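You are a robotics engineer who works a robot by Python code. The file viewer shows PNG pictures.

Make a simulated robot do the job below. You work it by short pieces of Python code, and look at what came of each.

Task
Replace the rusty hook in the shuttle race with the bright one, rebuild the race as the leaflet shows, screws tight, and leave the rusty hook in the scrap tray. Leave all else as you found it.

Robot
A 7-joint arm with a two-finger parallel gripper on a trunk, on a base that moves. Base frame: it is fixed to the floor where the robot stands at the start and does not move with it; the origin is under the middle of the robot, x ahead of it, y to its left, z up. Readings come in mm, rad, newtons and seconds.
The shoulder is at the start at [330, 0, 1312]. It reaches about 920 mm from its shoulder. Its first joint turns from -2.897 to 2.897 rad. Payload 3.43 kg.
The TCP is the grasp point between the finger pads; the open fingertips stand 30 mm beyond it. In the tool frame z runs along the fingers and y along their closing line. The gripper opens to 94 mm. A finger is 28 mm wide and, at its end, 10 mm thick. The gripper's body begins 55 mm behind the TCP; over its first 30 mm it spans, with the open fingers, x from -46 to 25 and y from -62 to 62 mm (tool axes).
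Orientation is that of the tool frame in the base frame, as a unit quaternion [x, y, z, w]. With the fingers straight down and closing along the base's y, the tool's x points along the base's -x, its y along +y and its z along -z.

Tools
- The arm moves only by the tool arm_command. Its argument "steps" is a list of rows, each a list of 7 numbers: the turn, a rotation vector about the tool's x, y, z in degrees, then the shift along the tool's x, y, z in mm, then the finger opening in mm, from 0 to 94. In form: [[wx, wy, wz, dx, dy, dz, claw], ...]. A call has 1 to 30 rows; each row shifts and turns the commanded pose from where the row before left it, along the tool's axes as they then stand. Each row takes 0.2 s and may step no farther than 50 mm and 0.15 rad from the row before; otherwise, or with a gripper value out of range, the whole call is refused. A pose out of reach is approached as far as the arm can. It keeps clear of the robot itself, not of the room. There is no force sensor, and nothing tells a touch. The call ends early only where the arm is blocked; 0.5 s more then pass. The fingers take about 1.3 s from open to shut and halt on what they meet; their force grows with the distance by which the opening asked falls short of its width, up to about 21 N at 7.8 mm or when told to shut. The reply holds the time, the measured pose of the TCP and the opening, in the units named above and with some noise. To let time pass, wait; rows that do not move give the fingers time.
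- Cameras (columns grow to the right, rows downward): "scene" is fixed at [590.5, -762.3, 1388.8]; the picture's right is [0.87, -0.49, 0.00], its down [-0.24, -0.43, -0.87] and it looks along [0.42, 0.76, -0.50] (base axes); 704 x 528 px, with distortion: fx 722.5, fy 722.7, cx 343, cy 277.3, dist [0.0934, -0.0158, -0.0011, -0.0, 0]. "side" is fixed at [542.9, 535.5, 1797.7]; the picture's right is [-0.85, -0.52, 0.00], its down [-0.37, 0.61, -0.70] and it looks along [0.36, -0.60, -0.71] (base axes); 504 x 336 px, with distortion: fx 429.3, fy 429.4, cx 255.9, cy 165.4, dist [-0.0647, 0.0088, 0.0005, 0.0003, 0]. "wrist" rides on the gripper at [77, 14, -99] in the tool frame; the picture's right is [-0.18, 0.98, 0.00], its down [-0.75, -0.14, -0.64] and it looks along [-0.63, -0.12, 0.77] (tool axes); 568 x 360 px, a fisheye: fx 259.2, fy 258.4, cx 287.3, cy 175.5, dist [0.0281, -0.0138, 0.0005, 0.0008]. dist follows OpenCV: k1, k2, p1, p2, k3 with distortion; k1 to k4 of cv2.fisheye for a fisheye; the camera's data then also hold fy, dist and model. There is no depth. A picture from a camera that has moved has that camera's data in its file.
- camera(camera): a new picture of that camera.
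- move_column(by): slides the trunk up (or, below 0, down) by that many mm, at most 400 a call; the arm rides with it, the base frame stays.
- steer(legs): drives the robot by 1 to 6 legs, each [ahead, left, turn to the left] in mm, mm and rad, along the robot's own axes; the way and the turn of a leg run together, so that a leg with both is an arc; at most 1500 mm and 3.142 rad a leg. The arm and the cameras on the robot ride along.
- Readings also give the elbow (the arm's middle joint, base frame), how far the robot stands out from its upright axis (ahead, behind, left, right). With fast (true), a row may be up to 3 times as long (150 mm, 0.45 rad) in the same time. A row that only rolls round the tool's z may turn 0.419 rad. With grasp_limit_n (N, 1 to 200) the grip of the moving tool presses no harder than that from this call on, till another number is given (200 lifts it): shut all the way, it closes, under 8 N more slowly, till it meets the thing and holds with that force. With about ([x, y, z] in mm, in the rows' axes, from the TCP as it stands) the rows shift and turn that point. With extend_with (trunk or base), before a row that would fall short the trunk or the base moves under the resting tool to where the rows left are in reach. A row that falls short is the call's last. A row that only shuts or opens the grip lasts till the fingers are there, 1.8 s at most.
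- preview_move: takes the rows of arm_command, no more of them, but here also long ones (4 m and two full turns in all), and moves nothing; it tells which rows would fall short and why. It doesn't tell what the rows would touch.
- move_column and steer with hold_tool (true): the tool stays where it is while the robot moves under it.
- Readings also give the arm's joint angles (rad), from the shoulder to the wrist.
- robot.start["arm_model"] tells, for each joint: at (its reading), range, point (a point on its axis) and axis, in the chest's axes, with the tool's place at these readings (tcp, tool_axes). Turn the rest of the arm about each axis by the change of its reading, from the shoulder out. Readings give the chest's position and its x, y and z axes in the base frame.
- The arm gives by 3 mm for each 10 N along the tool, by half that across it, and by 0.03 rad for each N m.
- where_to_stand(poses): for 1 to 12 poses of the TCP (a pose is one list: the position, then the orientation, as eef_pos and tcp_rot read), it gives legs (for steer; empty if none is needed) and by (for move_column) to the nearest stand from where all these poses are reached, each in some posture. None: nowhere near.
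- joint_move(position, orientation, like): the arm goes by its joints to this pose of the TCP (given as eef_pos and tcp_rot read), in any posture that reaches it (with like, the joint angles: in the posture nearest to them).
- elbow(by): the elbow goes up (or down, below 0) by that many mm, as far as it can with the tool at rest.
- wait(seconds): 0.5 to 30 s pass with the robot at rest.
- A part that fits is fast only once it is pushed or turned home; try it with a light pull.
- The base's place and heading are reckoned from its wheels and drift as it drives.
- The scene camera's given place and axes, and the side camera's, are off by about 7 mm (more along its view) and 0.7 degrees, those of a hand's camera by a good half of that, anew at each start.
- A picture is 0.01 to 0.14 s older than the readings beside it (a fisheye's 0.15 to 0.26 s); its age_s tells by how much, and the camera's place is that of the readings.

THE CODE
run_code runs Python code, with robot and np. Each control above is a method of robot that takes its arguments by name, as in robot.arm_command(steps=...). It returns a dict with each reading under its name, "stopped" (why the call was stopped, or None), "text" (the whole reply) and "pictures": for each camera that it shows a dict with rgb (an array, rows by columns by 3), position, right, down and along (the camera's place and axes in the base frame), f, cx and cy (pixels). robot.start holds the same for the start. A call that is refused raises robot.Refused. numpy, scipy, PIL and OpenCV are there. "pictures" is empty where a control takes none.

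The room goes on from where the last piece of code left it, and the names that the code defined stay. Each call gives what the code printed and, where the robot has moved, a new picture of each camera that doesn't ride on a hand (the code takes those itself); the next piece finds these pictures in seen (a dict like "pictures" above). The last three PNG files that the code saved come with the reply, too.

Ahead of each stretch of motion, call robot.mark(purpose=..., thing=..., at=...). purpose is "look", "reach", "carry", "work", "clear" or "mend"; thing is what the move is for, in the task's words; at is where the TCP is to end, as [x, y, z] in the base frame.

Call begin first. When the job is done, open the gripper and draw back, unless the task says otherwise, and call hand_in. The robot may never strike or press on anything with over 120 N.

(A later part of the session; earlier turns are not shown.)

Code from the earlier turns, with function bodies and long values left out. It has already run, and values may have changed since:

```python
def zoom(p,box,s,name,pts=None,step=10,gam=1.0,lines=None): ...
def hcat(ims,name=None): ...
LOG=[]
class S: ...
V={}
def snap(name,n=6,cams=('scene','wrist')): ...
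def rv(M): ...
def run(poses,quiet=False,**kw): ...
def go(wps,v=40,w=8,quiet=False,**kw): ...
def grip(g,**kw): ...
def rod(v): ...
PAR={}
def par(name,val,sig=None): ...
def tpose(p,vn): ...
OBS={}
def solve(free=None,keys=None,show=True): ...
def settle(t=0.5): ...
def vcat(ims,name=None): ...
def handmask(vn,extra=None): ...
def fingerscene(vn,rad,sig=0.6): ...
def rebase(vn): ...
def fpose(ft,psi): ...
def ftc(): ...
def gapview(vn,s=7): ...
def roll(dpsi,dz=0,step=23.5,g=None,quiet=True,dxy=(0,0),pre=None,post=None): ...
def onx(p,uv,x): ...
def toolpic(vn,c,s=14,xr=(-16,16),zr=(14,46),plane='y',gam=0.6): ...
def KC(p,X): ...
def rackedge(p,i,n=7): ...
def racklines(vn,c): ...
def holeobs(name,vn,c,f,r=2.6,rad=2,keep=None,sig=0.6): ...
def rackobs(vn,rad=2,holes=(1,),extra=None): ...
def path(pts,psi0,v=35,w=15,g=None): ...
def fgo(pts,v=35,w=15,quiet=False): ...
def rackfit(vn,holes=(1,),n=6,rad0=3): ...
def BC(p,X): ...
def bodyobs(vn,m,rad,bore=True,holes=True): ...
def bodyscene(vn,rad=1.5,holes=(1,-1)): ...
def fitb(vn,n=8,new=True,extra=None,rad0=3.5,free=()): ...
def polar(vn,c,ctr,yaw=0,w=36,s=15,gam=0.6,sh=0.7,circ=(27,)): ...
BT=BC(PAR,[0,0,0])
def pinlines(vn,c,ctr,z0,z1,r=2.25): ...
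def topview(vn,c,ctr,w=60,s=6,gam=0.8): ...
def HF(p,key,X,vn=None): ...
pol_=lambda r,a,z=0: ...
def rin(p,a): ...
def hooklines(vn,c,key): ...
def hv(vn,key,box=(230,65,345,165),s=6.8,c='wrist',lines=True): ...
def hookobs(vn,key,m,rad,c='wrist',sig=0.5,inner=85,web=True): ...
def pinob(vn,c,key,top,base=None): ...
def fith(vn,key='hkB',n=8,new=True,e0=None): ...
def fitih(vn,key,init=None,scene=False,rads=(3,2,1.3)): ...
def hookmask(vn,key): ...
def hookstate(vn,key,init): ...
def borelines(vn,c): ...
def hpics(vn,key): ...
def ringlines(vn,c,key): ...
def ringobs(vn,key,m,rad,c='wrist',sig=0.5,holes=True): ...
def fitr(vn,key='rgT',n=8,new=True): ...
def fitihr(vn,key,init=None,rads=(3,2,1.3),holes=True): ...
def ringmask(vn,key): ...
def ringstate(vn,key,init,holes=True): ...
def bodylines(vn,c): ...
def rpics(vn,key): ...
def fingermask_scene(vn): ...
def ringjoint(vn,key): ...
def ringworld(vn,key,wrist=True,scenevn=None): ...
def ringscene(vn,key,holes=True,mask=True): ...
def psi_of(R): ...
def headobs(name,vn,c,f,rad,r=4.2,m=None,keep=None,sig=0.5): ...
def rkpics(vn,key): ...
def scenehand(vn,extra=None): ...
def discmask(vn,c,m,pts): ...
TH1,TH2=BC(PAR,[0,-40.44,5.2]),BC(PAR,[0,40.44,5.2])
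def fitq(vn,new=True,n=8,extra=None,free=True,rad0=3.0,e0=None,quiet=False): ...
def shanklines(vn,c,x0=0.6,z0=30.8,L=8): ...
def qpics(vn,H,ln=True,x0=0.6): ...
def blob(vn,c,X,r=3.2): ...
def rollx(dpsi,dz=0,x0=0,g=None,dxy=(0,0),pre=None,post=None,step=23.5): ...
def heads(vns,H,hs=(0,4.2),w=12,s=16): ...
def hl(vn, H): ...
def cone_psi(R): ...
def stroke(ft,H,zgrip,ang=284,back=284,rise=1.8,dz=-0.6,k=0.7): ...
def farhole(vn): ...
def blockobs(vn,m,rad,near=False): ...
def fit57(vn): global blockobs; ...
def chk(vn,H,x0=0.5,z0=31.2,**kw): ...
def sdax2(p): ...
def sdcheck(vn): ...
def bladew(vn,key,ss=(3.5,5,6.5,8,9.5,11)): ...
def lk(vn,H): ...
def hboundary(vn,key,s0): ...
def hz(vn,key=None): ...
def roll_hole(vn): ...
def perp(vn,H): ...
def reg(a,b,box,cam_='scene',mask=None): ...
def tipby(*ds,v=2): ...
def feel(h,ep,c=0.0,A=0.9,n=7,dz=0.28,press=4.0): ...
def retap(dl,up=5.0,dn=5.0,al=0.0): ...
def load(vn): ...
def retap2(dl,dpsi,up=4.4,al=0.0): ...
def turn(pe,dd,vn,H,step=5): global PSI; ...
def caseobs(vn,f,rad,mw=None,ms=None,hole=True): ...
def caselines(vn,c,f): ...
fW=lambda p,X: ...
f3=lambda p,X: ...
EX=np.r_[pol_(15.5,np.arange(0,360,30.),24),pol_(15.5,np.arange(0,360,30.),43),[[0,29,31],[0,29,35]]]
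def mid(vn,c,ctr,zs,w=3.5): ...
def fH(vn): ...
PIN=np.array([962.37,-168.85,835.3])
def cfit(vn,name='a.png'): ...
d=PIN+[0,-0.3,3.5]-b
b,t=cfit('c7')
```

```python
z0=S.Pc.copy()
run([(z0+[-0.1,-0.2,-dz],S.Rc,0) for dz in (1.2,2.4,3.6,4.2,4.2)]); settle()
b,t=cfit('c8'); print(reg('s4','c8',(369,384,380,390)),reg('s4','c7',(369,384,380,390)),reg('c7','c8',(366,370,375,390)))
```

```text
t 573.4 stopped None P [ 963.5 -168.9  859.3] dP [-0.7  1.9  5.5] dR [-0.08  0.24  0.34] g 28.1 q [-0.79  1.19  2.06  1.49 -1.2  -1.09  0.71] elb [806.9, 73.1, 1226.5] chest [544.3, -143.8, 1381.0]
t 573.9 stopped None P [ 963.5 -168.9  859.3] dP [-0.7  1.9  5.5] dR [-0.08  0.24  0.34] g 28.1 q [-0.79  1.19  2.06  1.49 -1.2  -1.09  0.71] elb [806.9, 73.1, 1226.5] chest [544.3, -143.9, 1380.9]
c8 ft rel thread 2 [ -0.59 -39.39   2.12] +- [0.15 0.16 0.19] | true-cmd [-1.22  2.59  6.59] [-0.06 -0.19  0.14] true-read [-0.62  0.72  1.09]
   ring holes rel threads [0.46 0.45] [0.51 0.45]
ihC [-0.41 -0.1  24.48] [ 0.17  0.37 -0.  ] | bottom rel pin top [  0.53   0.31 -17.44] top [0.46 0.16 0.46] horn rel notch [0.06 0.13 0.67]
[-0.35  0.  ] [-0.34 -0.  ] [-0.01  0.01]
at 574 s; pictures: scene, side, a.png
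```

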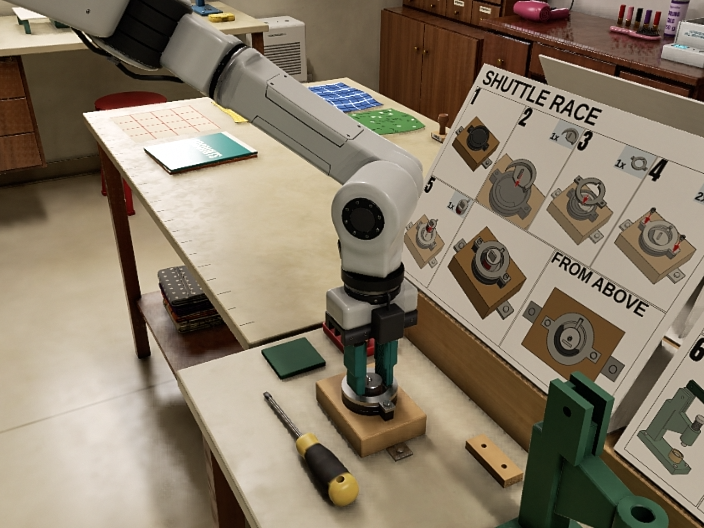

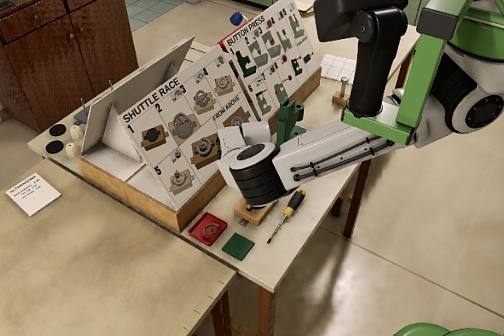

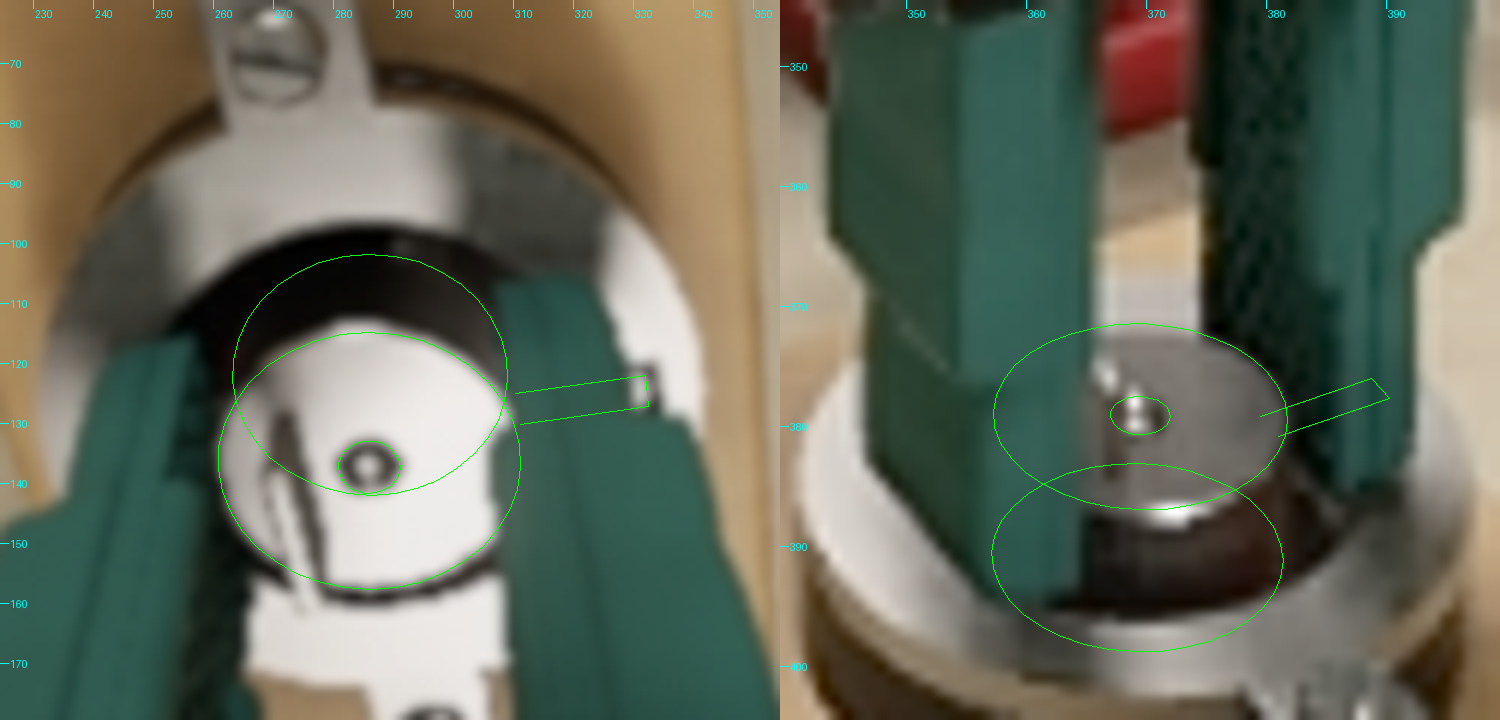

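```python
z0=S.Pc.copy()
run([(z0+[-0.3*f,0.6*f,6.0*f],S.Rc,0) for f in (.3,.7,1)],quiet=True)
run([(S.Pc,S.Rc,0)]*3,grasp_limit_n=1.5)
z0=S.Pc.copy(); run([(z0+[0,0,dz],S.Rc,0) for dz in (0.7,1.4,2.1,2.8,3.5)],grasp_limit_n=1.5); settle()
vn='c9'; S.off=np.array([-1,2,0.]); fitq(vn,extra=EX,free=False)
print('case shift in the scene picture',reg('c8',vn,(367,383,379,390)),'| hand',tpose(PAR,vn)[0]-tpose(PAR,'c8')[0])
vcat([hcat([zoom(V[k]['wrist'],(235,85,345,175),6,None,gam=0.9) for k in ('c8',vn)]),hcat([zoom(V[k]['scene'],(340,355,400,405),11,None,gam=0.7) for k in ('c8',vn)])],'a.png')
```

```text
t 575.4 stopped None P [ 963.6 -169.3  859.3] dP [-0.3  0.9 -0.5] dR [-0.08  0.24  0.34] g 28.3 q [-0.79  1.19  2.05  1.49 -1.19 -1.09  0.71] elb [806.9, 73.1, 1226.5] chest [546.0, -144.1, 1380.8]
t 576.9 stopped None P [ 963.3 -168.6  861. ] dP [-0.6  1.6 -2.3] dR [-0.24  0.25  0.34] g 28.4 q [-0.8   1.2   2.05  1.5  -1.2  -1.1   0.71] elb [808.6, 76.6, 1231.5] chest [546.0, -144.1, 1380.8]
t 577.4 stopped None P [ 963.3 -168.7  860.9] dP [-0.6  1.5 -2.4] dR [-0.24  0.25  0.34] g 28.4 q [-0.8   1.2   2.05  1.5  -1.2  -1.1   0.71] elb [808.6, 76.6, 1231.5] chest [546.0, -144.1, 1380.8]
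c9 ft rel thread 2 [ -0.82 -39.11   4.79] +- [0.14 0.14 0.19] | true-cmd [-1.15  2.27 -0.24] [-0.23 -0.11  0.12] true-read [-0.61  0.89  2.16]
   ring holes rel threads [0.46 0.45] [0.51 0.44]
case shift in the scene picture [-0.13 -2.37] | hand [-0.17  0.43  2.81]
at 577 s; pictures: scene, side, a.png
```

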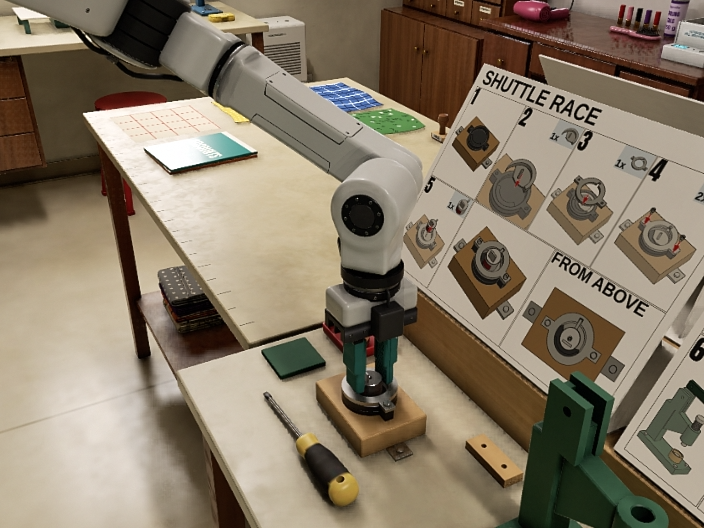

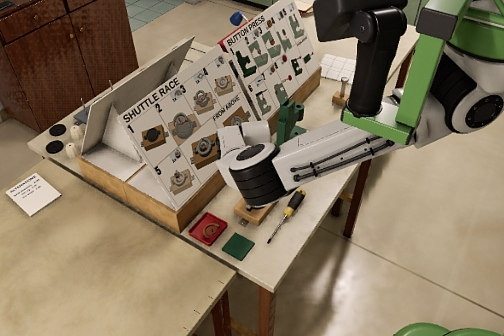

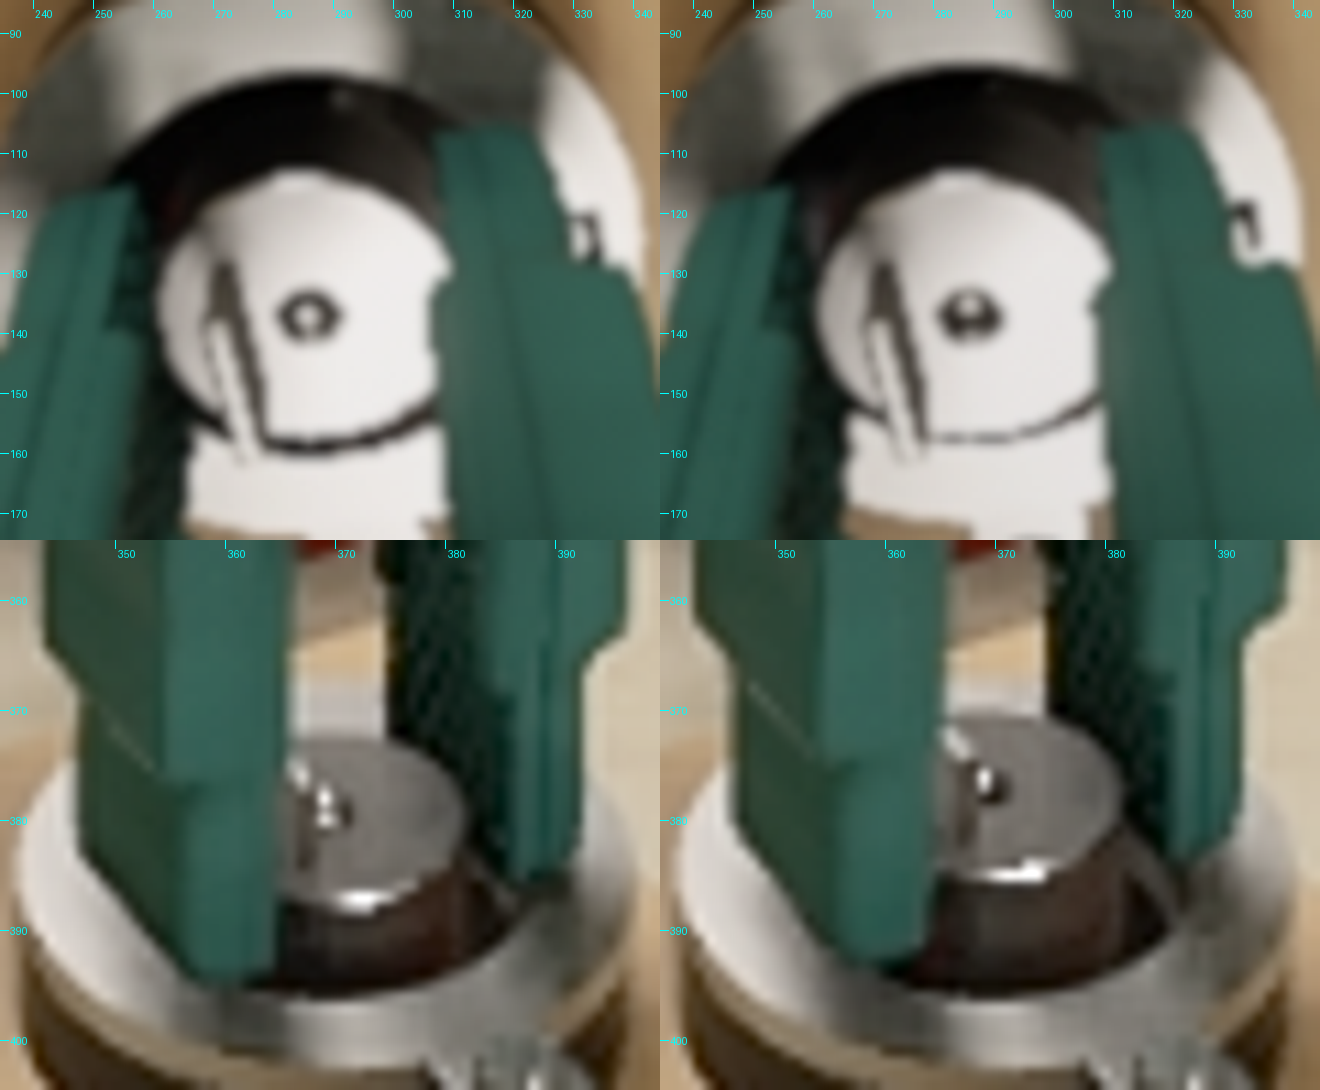

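```python
for i,l in enumerate(LOG[:22]): print(i,l[0],l[2]-l[0],np.degrees(rv(l[3]@l[1].T)),l[5])
vcat([hcat([zoom(V[k]['wrist'],(235,75,345,175),5,None,gam=0.9) for k in ('case_grip','s4','s5')]),hcat([zoom(V[k]['scene'],(340,350,400,405),9,None,gam=0.7) for k in ('s3','case_grip','s4') if 'scene' in V[k]])],'a.png')
print(reg('s3','s4',(367,383,379,390)) if 'scene' in V['s3'] else '')
```

```text
0 [ 956. -168.  960.] [ 0.2 -0.2 -1.4] [0.   0.   0.04] 49.6
1 [ 956.  -170.6  868.8] [-1.2 -0.1  0.4] [-0.08  0.24  0.18] 22.4
2 [ 956.  -170.6  868.8] [-1.2 -0.1  0.8] [-0.08  0.08  0.18] 22.4
3 [ 957.05 -169.43  865.8 ] [-0.55 -0.57  0.9 ] [-0.08  0.24  0.02] 1.9
4 [ 957.05 -169.43  915.8 ] [ 0.35 -0.37  0.6 ] [-0.08  0.08  0.02] 0.4
5 [ 957.05 -169.43  915.8 ] [ 0.45 -0.27  0.4 ] [-0.08  0.24  0.02] 0.4
6 [ 963.2 -169.2  859.2] [-1.2 -0.9 -0.5] [ 0.01  0.32 -0.14] 41.9
7 [ 963.2 -169.2  859.2] [-1.7 -1.1 -0.4] [ 0.    0.16 -0.14] 27.8
8 [ 963.2 -169.2  862.2] [ 0.6 -0.1 -0.2] [-0.08  0.24  0.02] 27.8
9 [ 963.2 -169.2  865.2] [ 0.4 -1.8 -1.1] [-0.08  0.24  0.02] 27.8
10 [ 963.2 -169.2  907.2] [ 1.3 -1.9  0.1] [ 0.    0.16 -0.14] 27.8
11 [ 963.2 -169.2  907.2] [ 1.4 -1.7  0. ] [-0.08  0.24  0.02] 27.8
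12 [850. -15. 824.] [-2.4 -2.2  1. ] [ 0.    0.16 -0.14] 27.8
13 [850. -15. 824.] [-2.4 -2.3  1. ] [ 0.    0.16 -0.14] 27.8
14 [850.  -15.  822.5] [-2.4 -2.4 -0.1] [ 0.    0.16 -0.14] 27.8
15 [850.  -15.  822.5] [-0.6 -2.4  0.3] [ 0.    0.16 -0.14] 43.9
16 [ 869.6 -259.6  837.8] [-0.1 -0.7  0.4] [ 0.58  0.11 -0.15] 52.1
17 [ 869.6 -259.6  837.8] [-0.2 -0.7  0.4] [ 0.33  0.08 -0.27] 52.1
18 [ 868.6 -259.1  807.8] [-1.  -1.1  0. ] [-0.06 -0.06 -0.1 ] 52.1
19 [ 868.6 -259.1  807.8] [-0.8 -1.2  0.3] [-0.2  -0.19 -0.19] 52.1
20 [ 868.6 -259.1  807.8] [-0.3 -2.1  0.3] [-0.31 -0.08 -0.21] 33.2
21 [ 868.6 -259.1  807.8] [-0.3 -2.2  0.3] [-0.15 -0.01 -0.17] 33.2
[ 0.28 -0.13]
at 577 s; pictures: a.png
```

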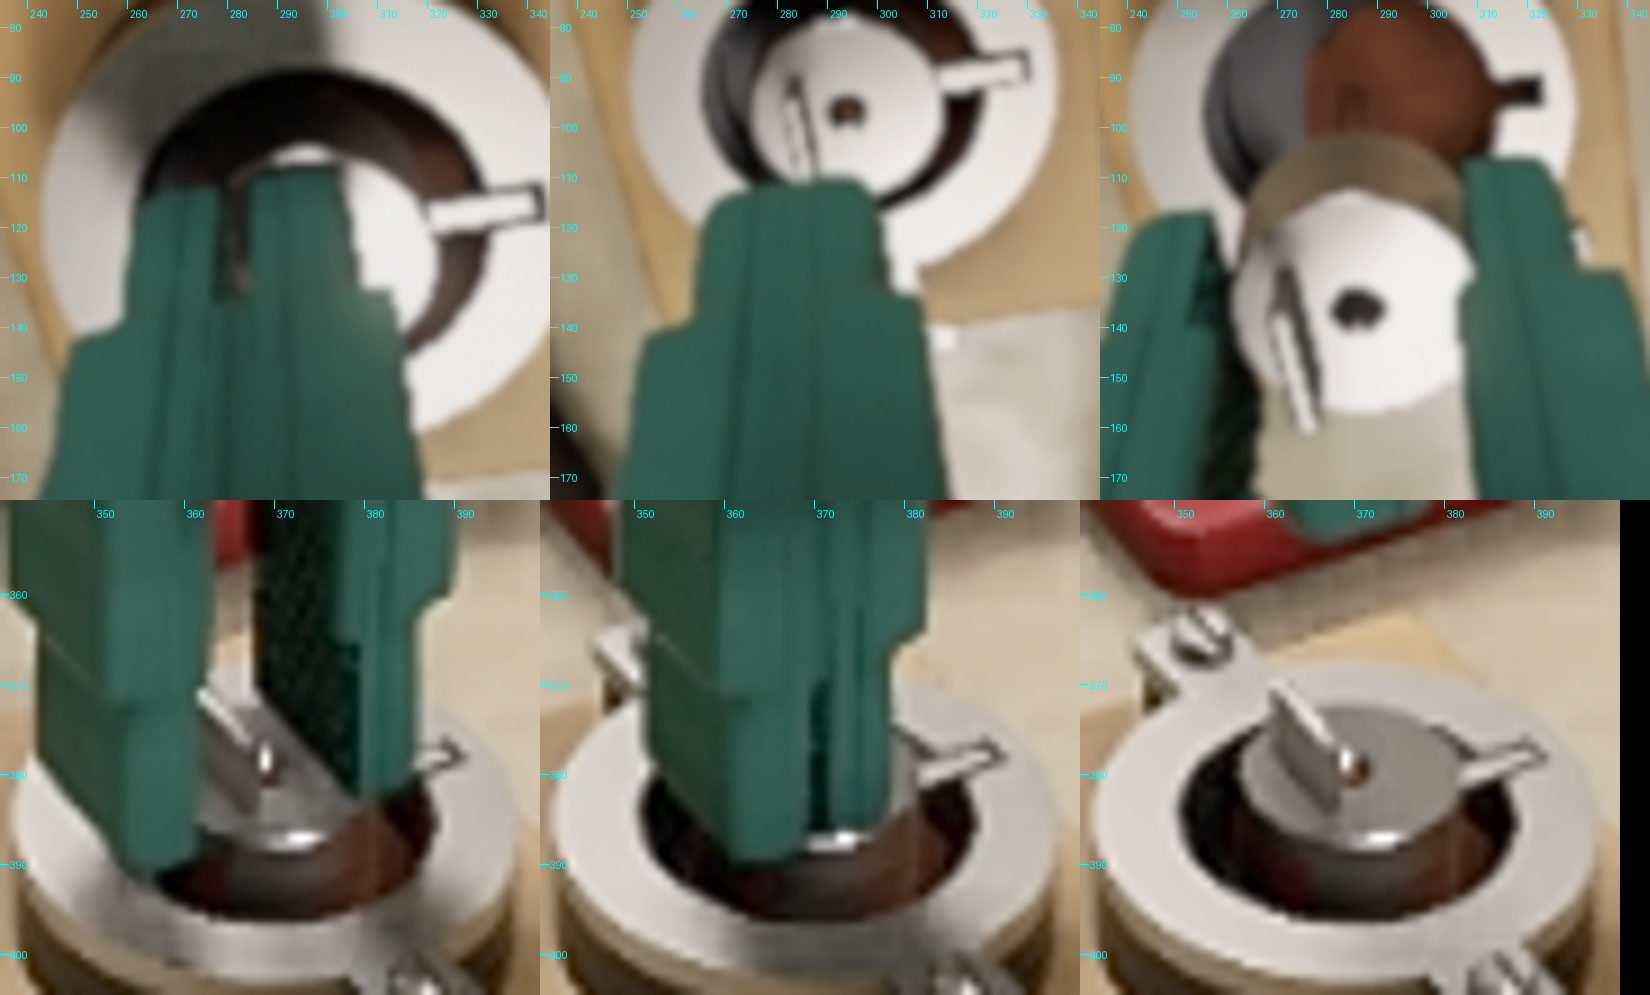

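```python
robot.mark(purpose="mend",thing="bobbin case",at=[962.4,-168.9,880])
run([(S.Pc,S.Rc,0)]*2,grasp_limit_n=200)
go([(S.Pc+[0,-0.3,17.5],None,0)],v=5); settle()
b,t=cfit('c10')
```

```text
t 578.2 stopped None P [ 963.4 -168.8  861.1] dP [-0.5  1.4 -2.2] dR [-0.24  0.41  0.34] g 27.6 q [-0.8   1.2   2.05  1.49 -1.2  -1.1   0.71] elb [808.6, 76.6, 1231.5] chest [546.0, -144.1, 1380.8]
t 579.5 stopped None P [ 963.8 -168.9  879.8] dP [-0.1  1.6 -1. ] dR [-0.24  0.25  0.34] g 27.6 q [-0.81  1.22  2.04  1.54 -1.21 -1.12  0.7 ] elb [807.6, 80.4, 1239.6] chest [546.0, -144.1, 1380.8]
t 580.0 stopped None P [ 963.7 -169.1  879.7] dP [-0.2  1.4 -1.1] dR [-0.24  0.25  0.18] g 27.6 q [-0.81  1.22  2.04  1.54 -1.21 -1.12  0.7 ] elb [805.5, 77.8, 1236.6] chest [546.0, -144.1, 1380.8]
c10 ft rel thread 2 [ -0.59 -40.14  21.89] +- [0.16 0.17 0.2 ] | true-cmd [-0.92  1.54 -0.64] [-0.14  0.08  0.07] true-read [-0.67  0.21  0.45]
   ring holes rel threads [0.46 0.45] [0.52 0.45]
ihC [-0.49 -0.05 24.43] [ 0.15  0.35 -0.  ] | bottom rel pin top [ 0.54 -0.46  2.55] top [ 0.55 -0.58 20.45] horn rel notch [ 0.11 -0.65 20.55]
at 580 s; pictures: scene, side, a.png
```

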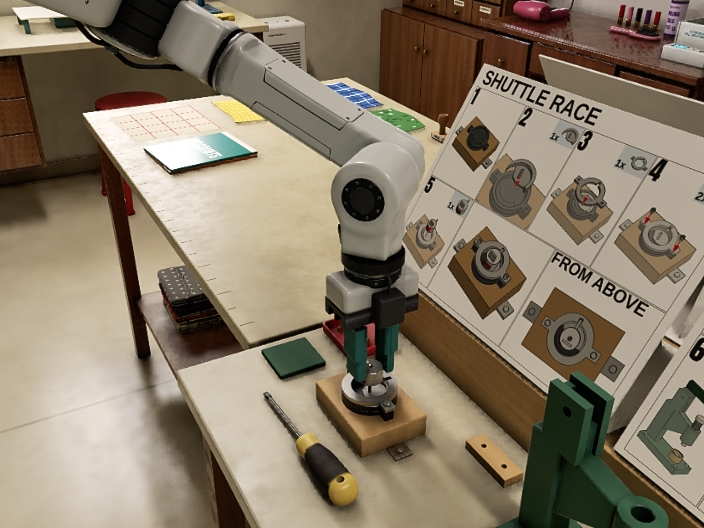

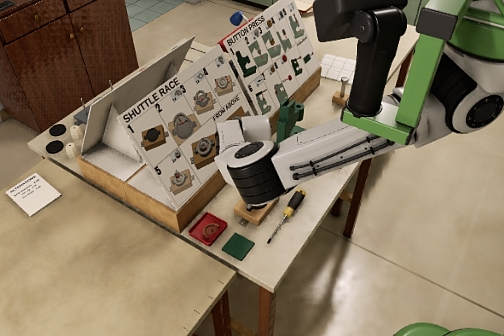

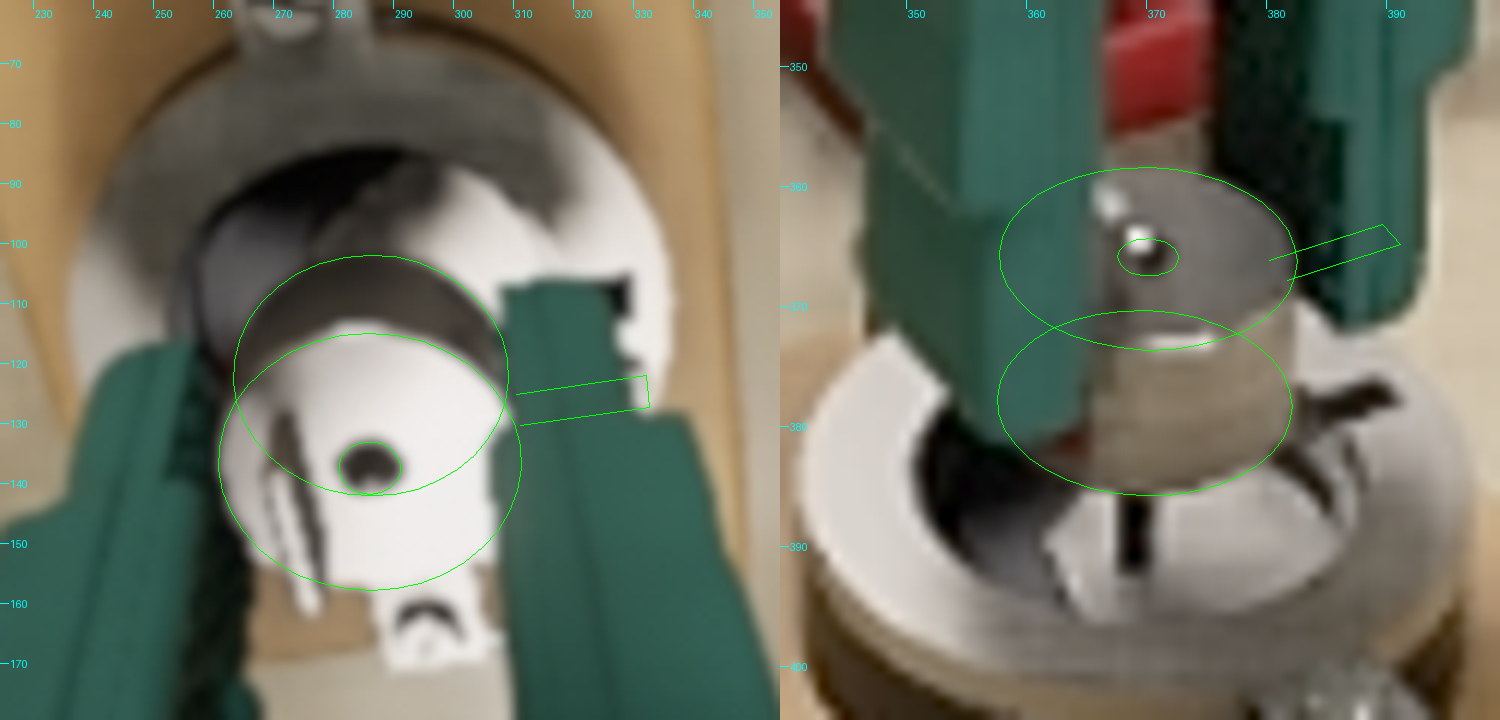

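```python
ks=[k for k in ('s0','s1','s2','s3','case_grip','s4','c7','c8','c9') if 'scene' in V[k]]; print(ks)
for nme,b in {'front edge':(366,385,379,390),'back edge':(369,370,375,375),'right edge':(378,381,382,386),'tab':(359,368,367,378),'horn':(382,376,391,382),'ring':(339,376,349,394)}.items(): print(f'{nme:11s}',*[reg(ks[1],k,b) for k in ks])
hcat([zoom(V[k]['scene'],(354,364,394,398),9,None,gam=0.7) for k in ('s1','s2','s4','c8')],'a.png')
for k in ks:
    img=V[k]['scene']['rgb'].astype(float).mean(2); print(k,'back',img[369:376,371:374].mean(1).round(),'front',img[384:391,368:370].mean(1).round())
```

```text
['s0', 's1', 's2', 's3', 'case_grip', 's4', 'c7', 'c8', 'c9']
front edge  [0.   0.03] [0. 0.] [0.01 0.04] [0.06 0.14] [0.36 0.58] [0.32 0.02] [-0.03  0.07] [-0.02  0.07] [2.22 1.88]
back edge   [-0.25 -0.02] [0. 0.] [-0.22 -0.02] [ 1.49 -2.17] [ 1.47 -9.11] [ 0.37 -0.03] [-0.84 -0.26] [-0.88 -0.26] [-0.16  1.19]
right edge  [ 0.09 -0.06] [0. 0.] [ 0.06 -0.03] [0.19 1.58] [ 0.81 -0.03] [0.25 0.49] [-0.43  0.54] [-0.45  0.57] [0.21 3.87]
tab         [ 1.57 18.13] [0. 0.] [ 1.77 18.22] [-5.52 -8.66] [-5.7   3.35] [ 1.36 18.04] [ 0.65 -0.02] [0.7  0.06] [ 0.11 -2.46]
horn        [ 1.1  -0.69] [0. 0.] [ 1.13 -0.67] [-5.91 12.19] [ 0.96 -0.57] [ 1.14 -0.57] [0.08 1.92] [-6.3  -8.81] [-2.5   6.34]
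ring        [ 2.68 -1.17] [0. 0.] [ 2.67 -1.24] [-7.92 -0.56] [ 2.52 -0.57] [ 2.77 -0.96] [-12.92  -8.25] [-12.77  -8.32] [-13.13  -8.21]
s0 back [170. 170. 173. 158. 111.  98. 100.] front [77. 84. 81. 93. 66. 25. 29.]
s1 back [172. 172. 175. 161. 115. 105. 106.] front [ 82.  90.  85. 101.  73.  29.  32.]
s2 back [168. 169. 171. 157. 112. 100. 101.] front [78. 84. 79. 91. 66. 26. 29.]
s3 back [ 6.  8.  6.  5.  4.  8. 23.] front [73. 79. 61. 73. 62. 22. 25.]
case_grip back [39. 32. 32. 32. 33. 32. 32.] front [39. 37. 31. 39. 40. 10. 16.]
s4 back [169. 168. 171. 153. 107. 101. 102.] front [73. 85. 80. 86. 60. 25. 28.]
c7 back [159. 159. 162. 133.  89.  90.  87.] front [56. 68. 68. 61. 28. 16. 18.]
c8 back [159. 159. 162. 134.  90.  90.  88.] front [59. 64. 68. 68. 28. 16. 18.]
c9 back [164. 154.  81.  84.  83.  83.  81.] front [63. 92. 20. 22. 24. 25. 23.]
at 580 s; pictures: a.png
```

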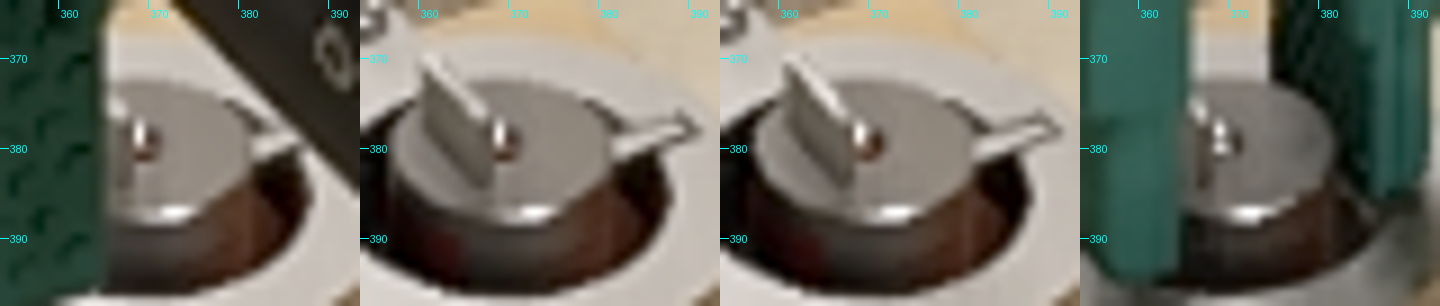

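```python
print(PAR['rg'],BT)
def ringfree(vns,key,x0,extra):
    par(key,x0,[2,2,2,.004,.004,.02]); ks=[]
    sc=[np.r_[pol_(5,np.arange(0,360,30.),0),pol_(5,np.arange(0,360,30.),5)]+H for H in (TH1,TH2)]
    for vn in vns:
        e0=PAR.get('e_'+vn,np.zeros(6)).copy(); par('e_'+vn,np.zeros(6),[2,2,2,.004,.004,.004]); PAR['e_'+vn][:]=e0
    for rad in (2.5,1.6,1.2):
        for vn in vns:
            for k in [k for k in OBS if k[1]==vn]: del OBS[k]
            ex=extra if V[vn]['g']>20 else None
            m=discmask(vn,'wrist',handmask(vn,ex),sc); ms=discmask(vn,'scene',scenehand(vn,ex),sc)
            ringobs(vn,key,m,rad,holes=False); ringobs(vn,key,ms,min(rad,1.4),'scene',holes=False); blockobs(vn,m,rad); fingerscene(vn,min(rad,2))
        solve(['e_'+v for v in vns]+[key],[k for k in OBS if k[1] in vns],show=False)
    print(vns,PAR[key][:3]-BT,np.degrees(PAR[key][3:]),'+-',S.sd[key][:3])
SAVE={k:PAR[k].copy() for k in PAR}
x0=[962.4,-169.1,828.26,0,0,-0.031]
for vns in (['s4'],['s5'],['s4','s5'],['c4'],['c5'],['c10'],['c4','c5','c10']):
    if all('scene' in V[v] for v in vns): ringfree(vns,'rgF',x0,EX)
```

```text
[33.9  22.53  6.39 48.37 40.52  2.57] [ 962.32 -169.24  823.06]
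['s4'] [-0.04 -0.41  5.5 ] [-0.02  0.07 -1.95] +- [0.11 0.19 0.19]
['s5'] [0.04 0.19 5.01] [-0.05 -0.03 -1.74] +- [0.15 0.33 0.3 ]
['s4', 's5'] [-0.06 -0.25  5.39] [-0.06  0.02 -1.92] +- [0.09 0.17 0.16]
['c4'] [0.57 0.76 4.96] [-0.04  0.06 -1.63] +- [0.16 0.35 0.31]
['c5'] [0.59 0.54 5.37] [ 0.03  0.06 -1.92] +- [0.13 0.23 0.24]
['c10'] [0.51 0.38 5.45] [ 0.06  0.03 -1.95] +- [0.13 0.23 0.25]
['c4', 'c5', 'c10'] [0.54 0.48 5.26] [-0.01  0.13 -1.84] +- [0.08 0.15 0.15]
at 580 s; pictures: none, as the robot has not moved
```

```python
PAR.update(SAVE)
robot.mark(purpose="work",thing="bobbin case",at=[962.4,-168.9,859.5])
z0=S.Pc.copy()
go([(z0+[-0.45,0,-1.5],None,0,1.5),(z0+[-0.45,0,-7],None,0,2.5),(z0+[-0.45,-0.1,-14],None,0,3.5)],v=3); settle()
b,t=cfit('c11')
```

```text
t 581.9 stopped None P [ 961.8 -168.7  865.5] dP [-1.65  1.9  -1.3 ] dR [-0.32  0.49  0.34] g 27.6 q [-0.8   1.2   2.05  1.51 -1.2  -1.11  0.71] elb [805.2, 76.4, 1231.3] chest [546.0, -144.1, 1380.8]
t 582.4 stopped None P [ 961.8 -168.7  865.7] dP [-1.65  1.9  -1.1 ] dR [-0.32  0.33  0.34] g 27.6 q [-0.8   1.2   2.05  1.51 -1.19 -1.11  0.71] elb [805.2, 76.4, 1231.3] chest [546.0, -144.1, 1380.8]
c11 ft rel thread 2 [ -1.92 -39.18   8.61] +- [0.15 0.15 0.19] | true-cmd [-1.8   2.6   0.08] [-0.33 -0.15 -0.07] true-read [-0.23  0.87  1.18]
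   ring holes rel threads [0.47 0.44] [0.52 0.44]
ihC [-0.57 -0.06 24.49] [ 0.19  0.32 -0.  ] | bottom rel pin top [ -0.78   0.3  -10.94] top [-0.84  0.25  6.96] horn rel notch [-1.26  0.09  7.15]
at 582 s; pictures: scene, side, a.png
```

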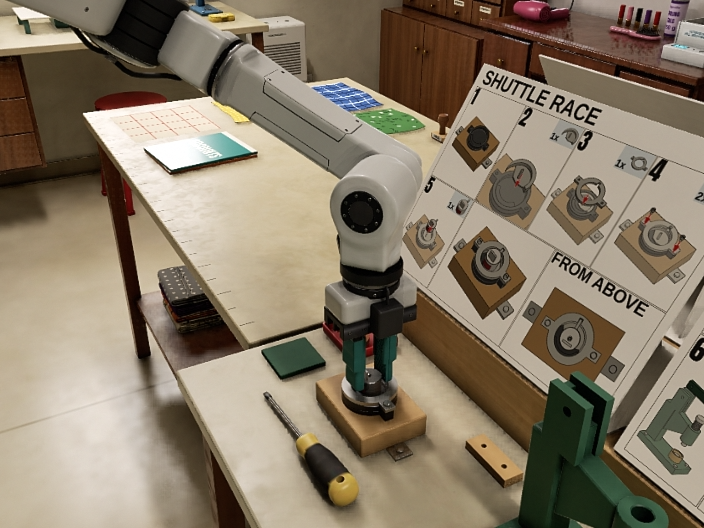

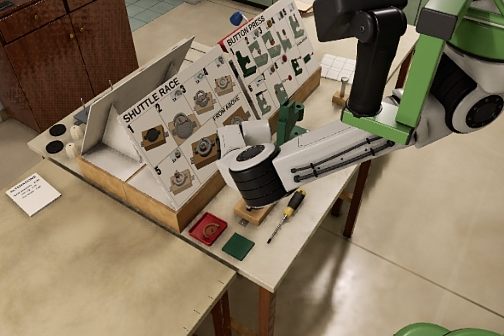

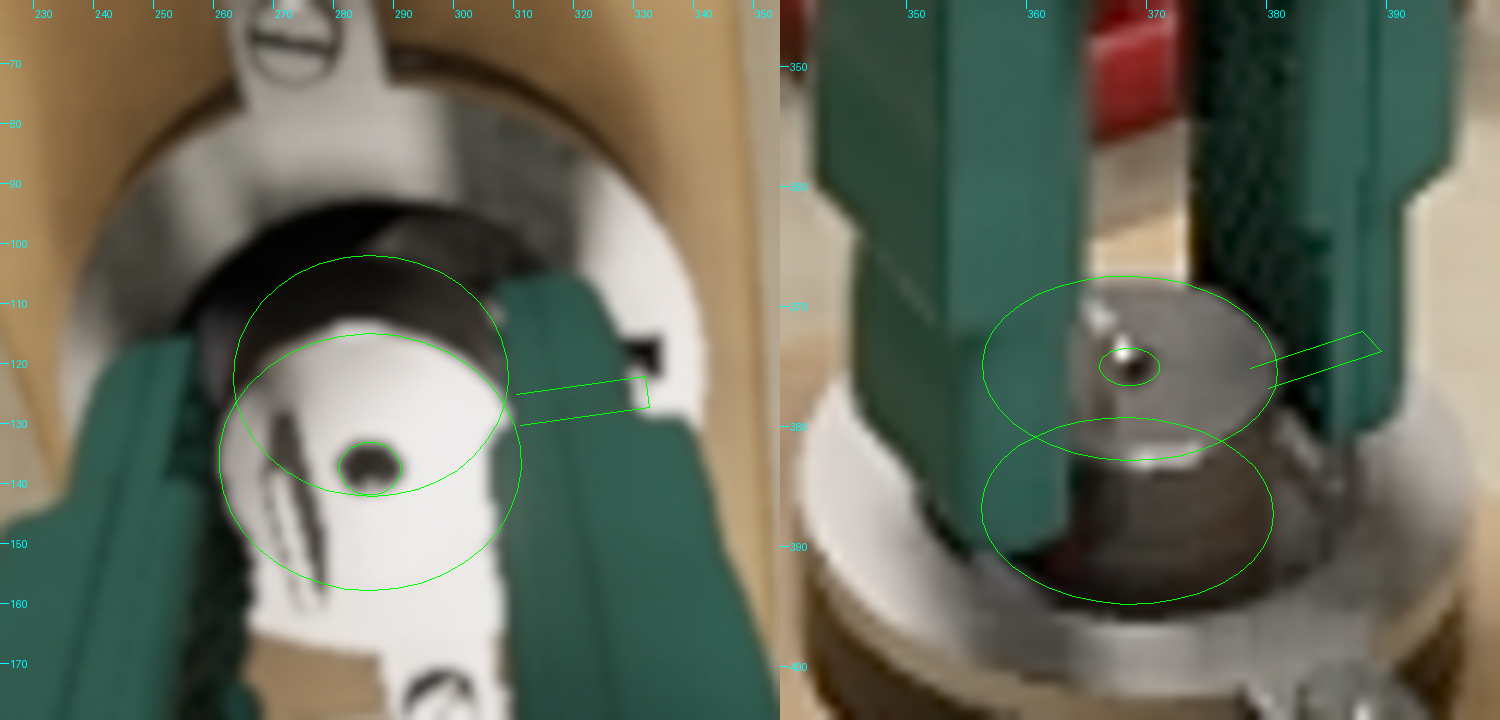

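```python
z0=S.Pc.copy()
go([(z0+[0.9,-0.45,-2.5],None,0,1.8),(z0+[0.9,-0.45,-7.5],None,0,1.8),(z0+[0.9,-0.45,-14.5],None,0,2.2)],v=2); settle()
b,t=cfit('c12'); print(reg('c8','c12',(367,383,379,390)))
```

```text
t 584.3 stopped None P [ 964.8 -170.   859.2] dP [0.45 1.05 6.9 ] dR [-0.4   0.25  0.34] g 27.6 q [-0.79  1.19  2.06  1.48 -1.2  -1.08  0.71] elb [807.7, 72.5, 1229.1] chest [545.2, -143.8, 1383.4]
t 584.8 stopped None P [ 964.8 -170.   859.2] dP [0.45 1.05 6.9 ] dR [-0.4   0.25  0.34] g 27.6 q [-0.79  1.19  2.06  1.48 -1.2  -1.08  0.71] elb [808.7, 71.2, 1230.7] chest [545.2, -143.8, 1383.2]
c12 ft rel thread 2 [ -0.57 -40.33   1.99] +- [0.14 0.14 0.18] | true-cmd [-1.35  1.9   7.96] [-0.32 -0.15  0.14] true-read [-1.88  1.01  1.05]
   ring holes rel threads [0.47 0.44] [0.53 0.44]
ihC [-0.45 -0.03 24.63] [ 0.19  0.37 -0.  ] | bottom rel pin top [  0.61  -0.7  -17.67] top [ 0.56 -0.76  0.23] horn rel notch [ 0.14 -0.82  0.41]
[0.7  0.27]
at 585 s; pictures: scene, side, a.png
```

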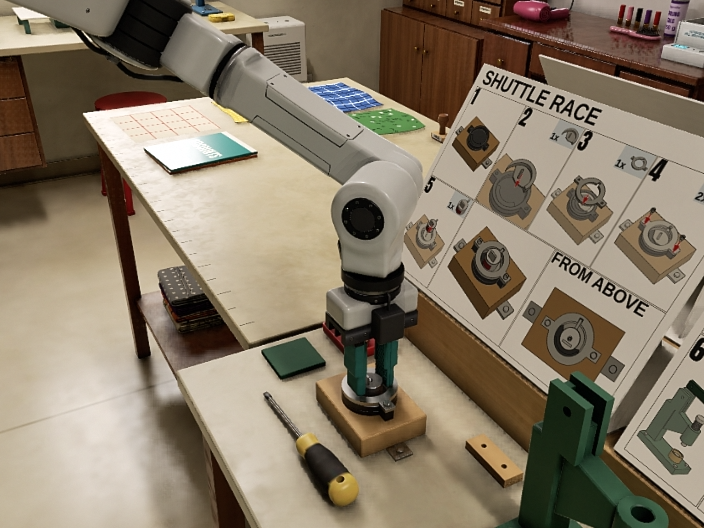

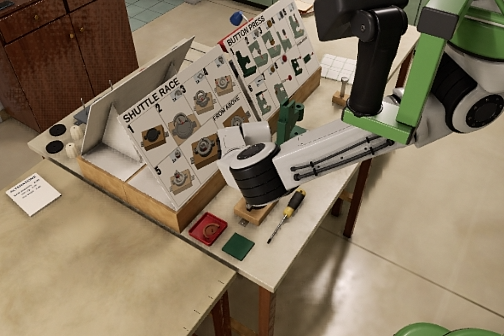

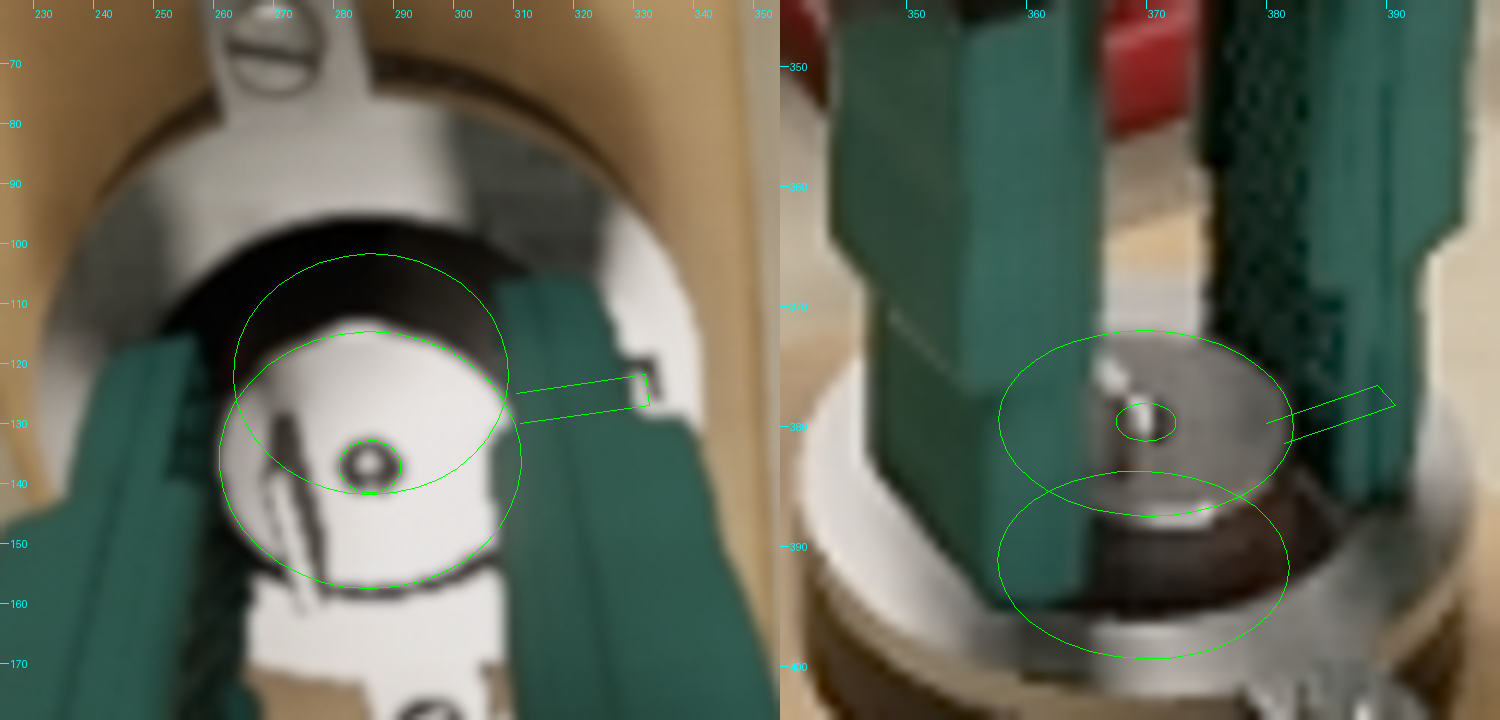

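```python
z0=S.Pc.copy()
run([(z0+[0,0.3*f,8.0*f],S.Rc,0) for f in (.3,.7,1)]+[(z0+[0,0.3,8.0],S.Rc,33)],quiet=True); grip(33); settle(); snap('c13',8)
grip(0,grasp_limit_n=1); settle(); snap('c14',8)
z0=S.Pc.copy(); run([(z0+[0,0,dz],S.Rc,0) for dz in (0.6,1.2,1.8,2.4,3.0)]); settle()
vn='c15'; S.off=np.array([-1,2,0.]); fitq(vn,extra=EX,free=False)
print('case shift',[reg('c12',k,(367,383,379,390)) for k in ('c13','c14','c15')],'| hand',tpose(PAR,vn)[0]-tpose(PAR,'c12')[0])
vcat([hcat([zoom(V[k]['wrist'],(245,95,345,170),5.4,None,gam=0.9) for k in ('c13','c14',vn)]),hcat([zoom(V[k]['scene'],(340,355,400,405),9,None,gam=0.7) for k in ('c13','c14',vn)])],'a.png')
```

```text
t 586.5 stopped None P [ 963.5 -168.5  859.7] dP [-0.85  2.25 -0.6 ] dR [-0.4   0.25  0.34] g 33.3 q [-0.79  1.19  2.06  1.49 -1.2  -1.09  0.71] elb [806.3, 70.7, 1232.4] chest [544.5, -144.2, 1382.2]
t 587.0 stopped None P [ 963.4 -168.5  859.7] dP [-0.95  2.25 -0.6 ] dR [-0.4   0.25  0.34] g 33.3 q [-0.79  1.19  2.06  1.49 -1.2  -1.09  0.71] elb [806.3, 70.7, 1232.4] chest [544.5, -144.2, 1382.2]
t 588.9 stopped None P [ 963.1 -168.9  860.1] dP [-1.25  1.85 -0.2 ] dR [0.24 0.08 0.34] g 28.3 q [-0.79  1.2   2.06  1.49 -1.19 -1.09  0.7 ] elb [809.2, 69.4, 1228.8] chest [544.5, -144.2, 1382.2]
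t 589.4 stopped None P [ 963.1 -168.9  860. ] dP [-1.25  1.85 -0.3 ] dR [0.25 0.24 0.34] g 28.3 q [-0.79  1.2   2.06  1.49 -1.19 -1.09  0.7 ] elb [809.2, 69.4, 1228.8] chest [544.5, -144.2, 1382.2]
t 590.6 stopped None P [ 964.  -168.5  861.4] dP [-0.35  2.25 -1.9 ] dR [0.33 0.32 0.18] g 28.3 q [-0.79  1.2   2.06  1.49 -1.19 -1.1   0.7 ] elb [810.0, 69.6, 1227.6] chest [544.4, -144.1, 1382.2]
t 591.1 stopped None P [ 964.1 -168.6  861.5] dP [-0.25  2.15 -1.8 ] dR [0.33 0.32 0.18] g 28.3 q [-0.79  1.2   2.05  1.49 -1.19 -1.1   0.7 ] elb [810.0, 69.6, 1227.6] chest [544.5, -144.1, 1382.2]
c15 ft rel thread 2 [ -0.43 -39.91   3.93] +- [0.14 0.14 0.2 ] | true-cmd [-1.21  2.02 -1.1 ] [ 0.3  -0.13  0.04] true-read [-1.02 -0.3   0.7 ]
   ring holes rel threads [0.47 0.44] [0.54 0.44]
case shift [array([-1.41,  0.18]), array([-0.1, -0. ]), array([ 0.17, -0.83])] | hand [0.16 0.13 2.04]
at 591 s; pictures: scene, side, a.png
```

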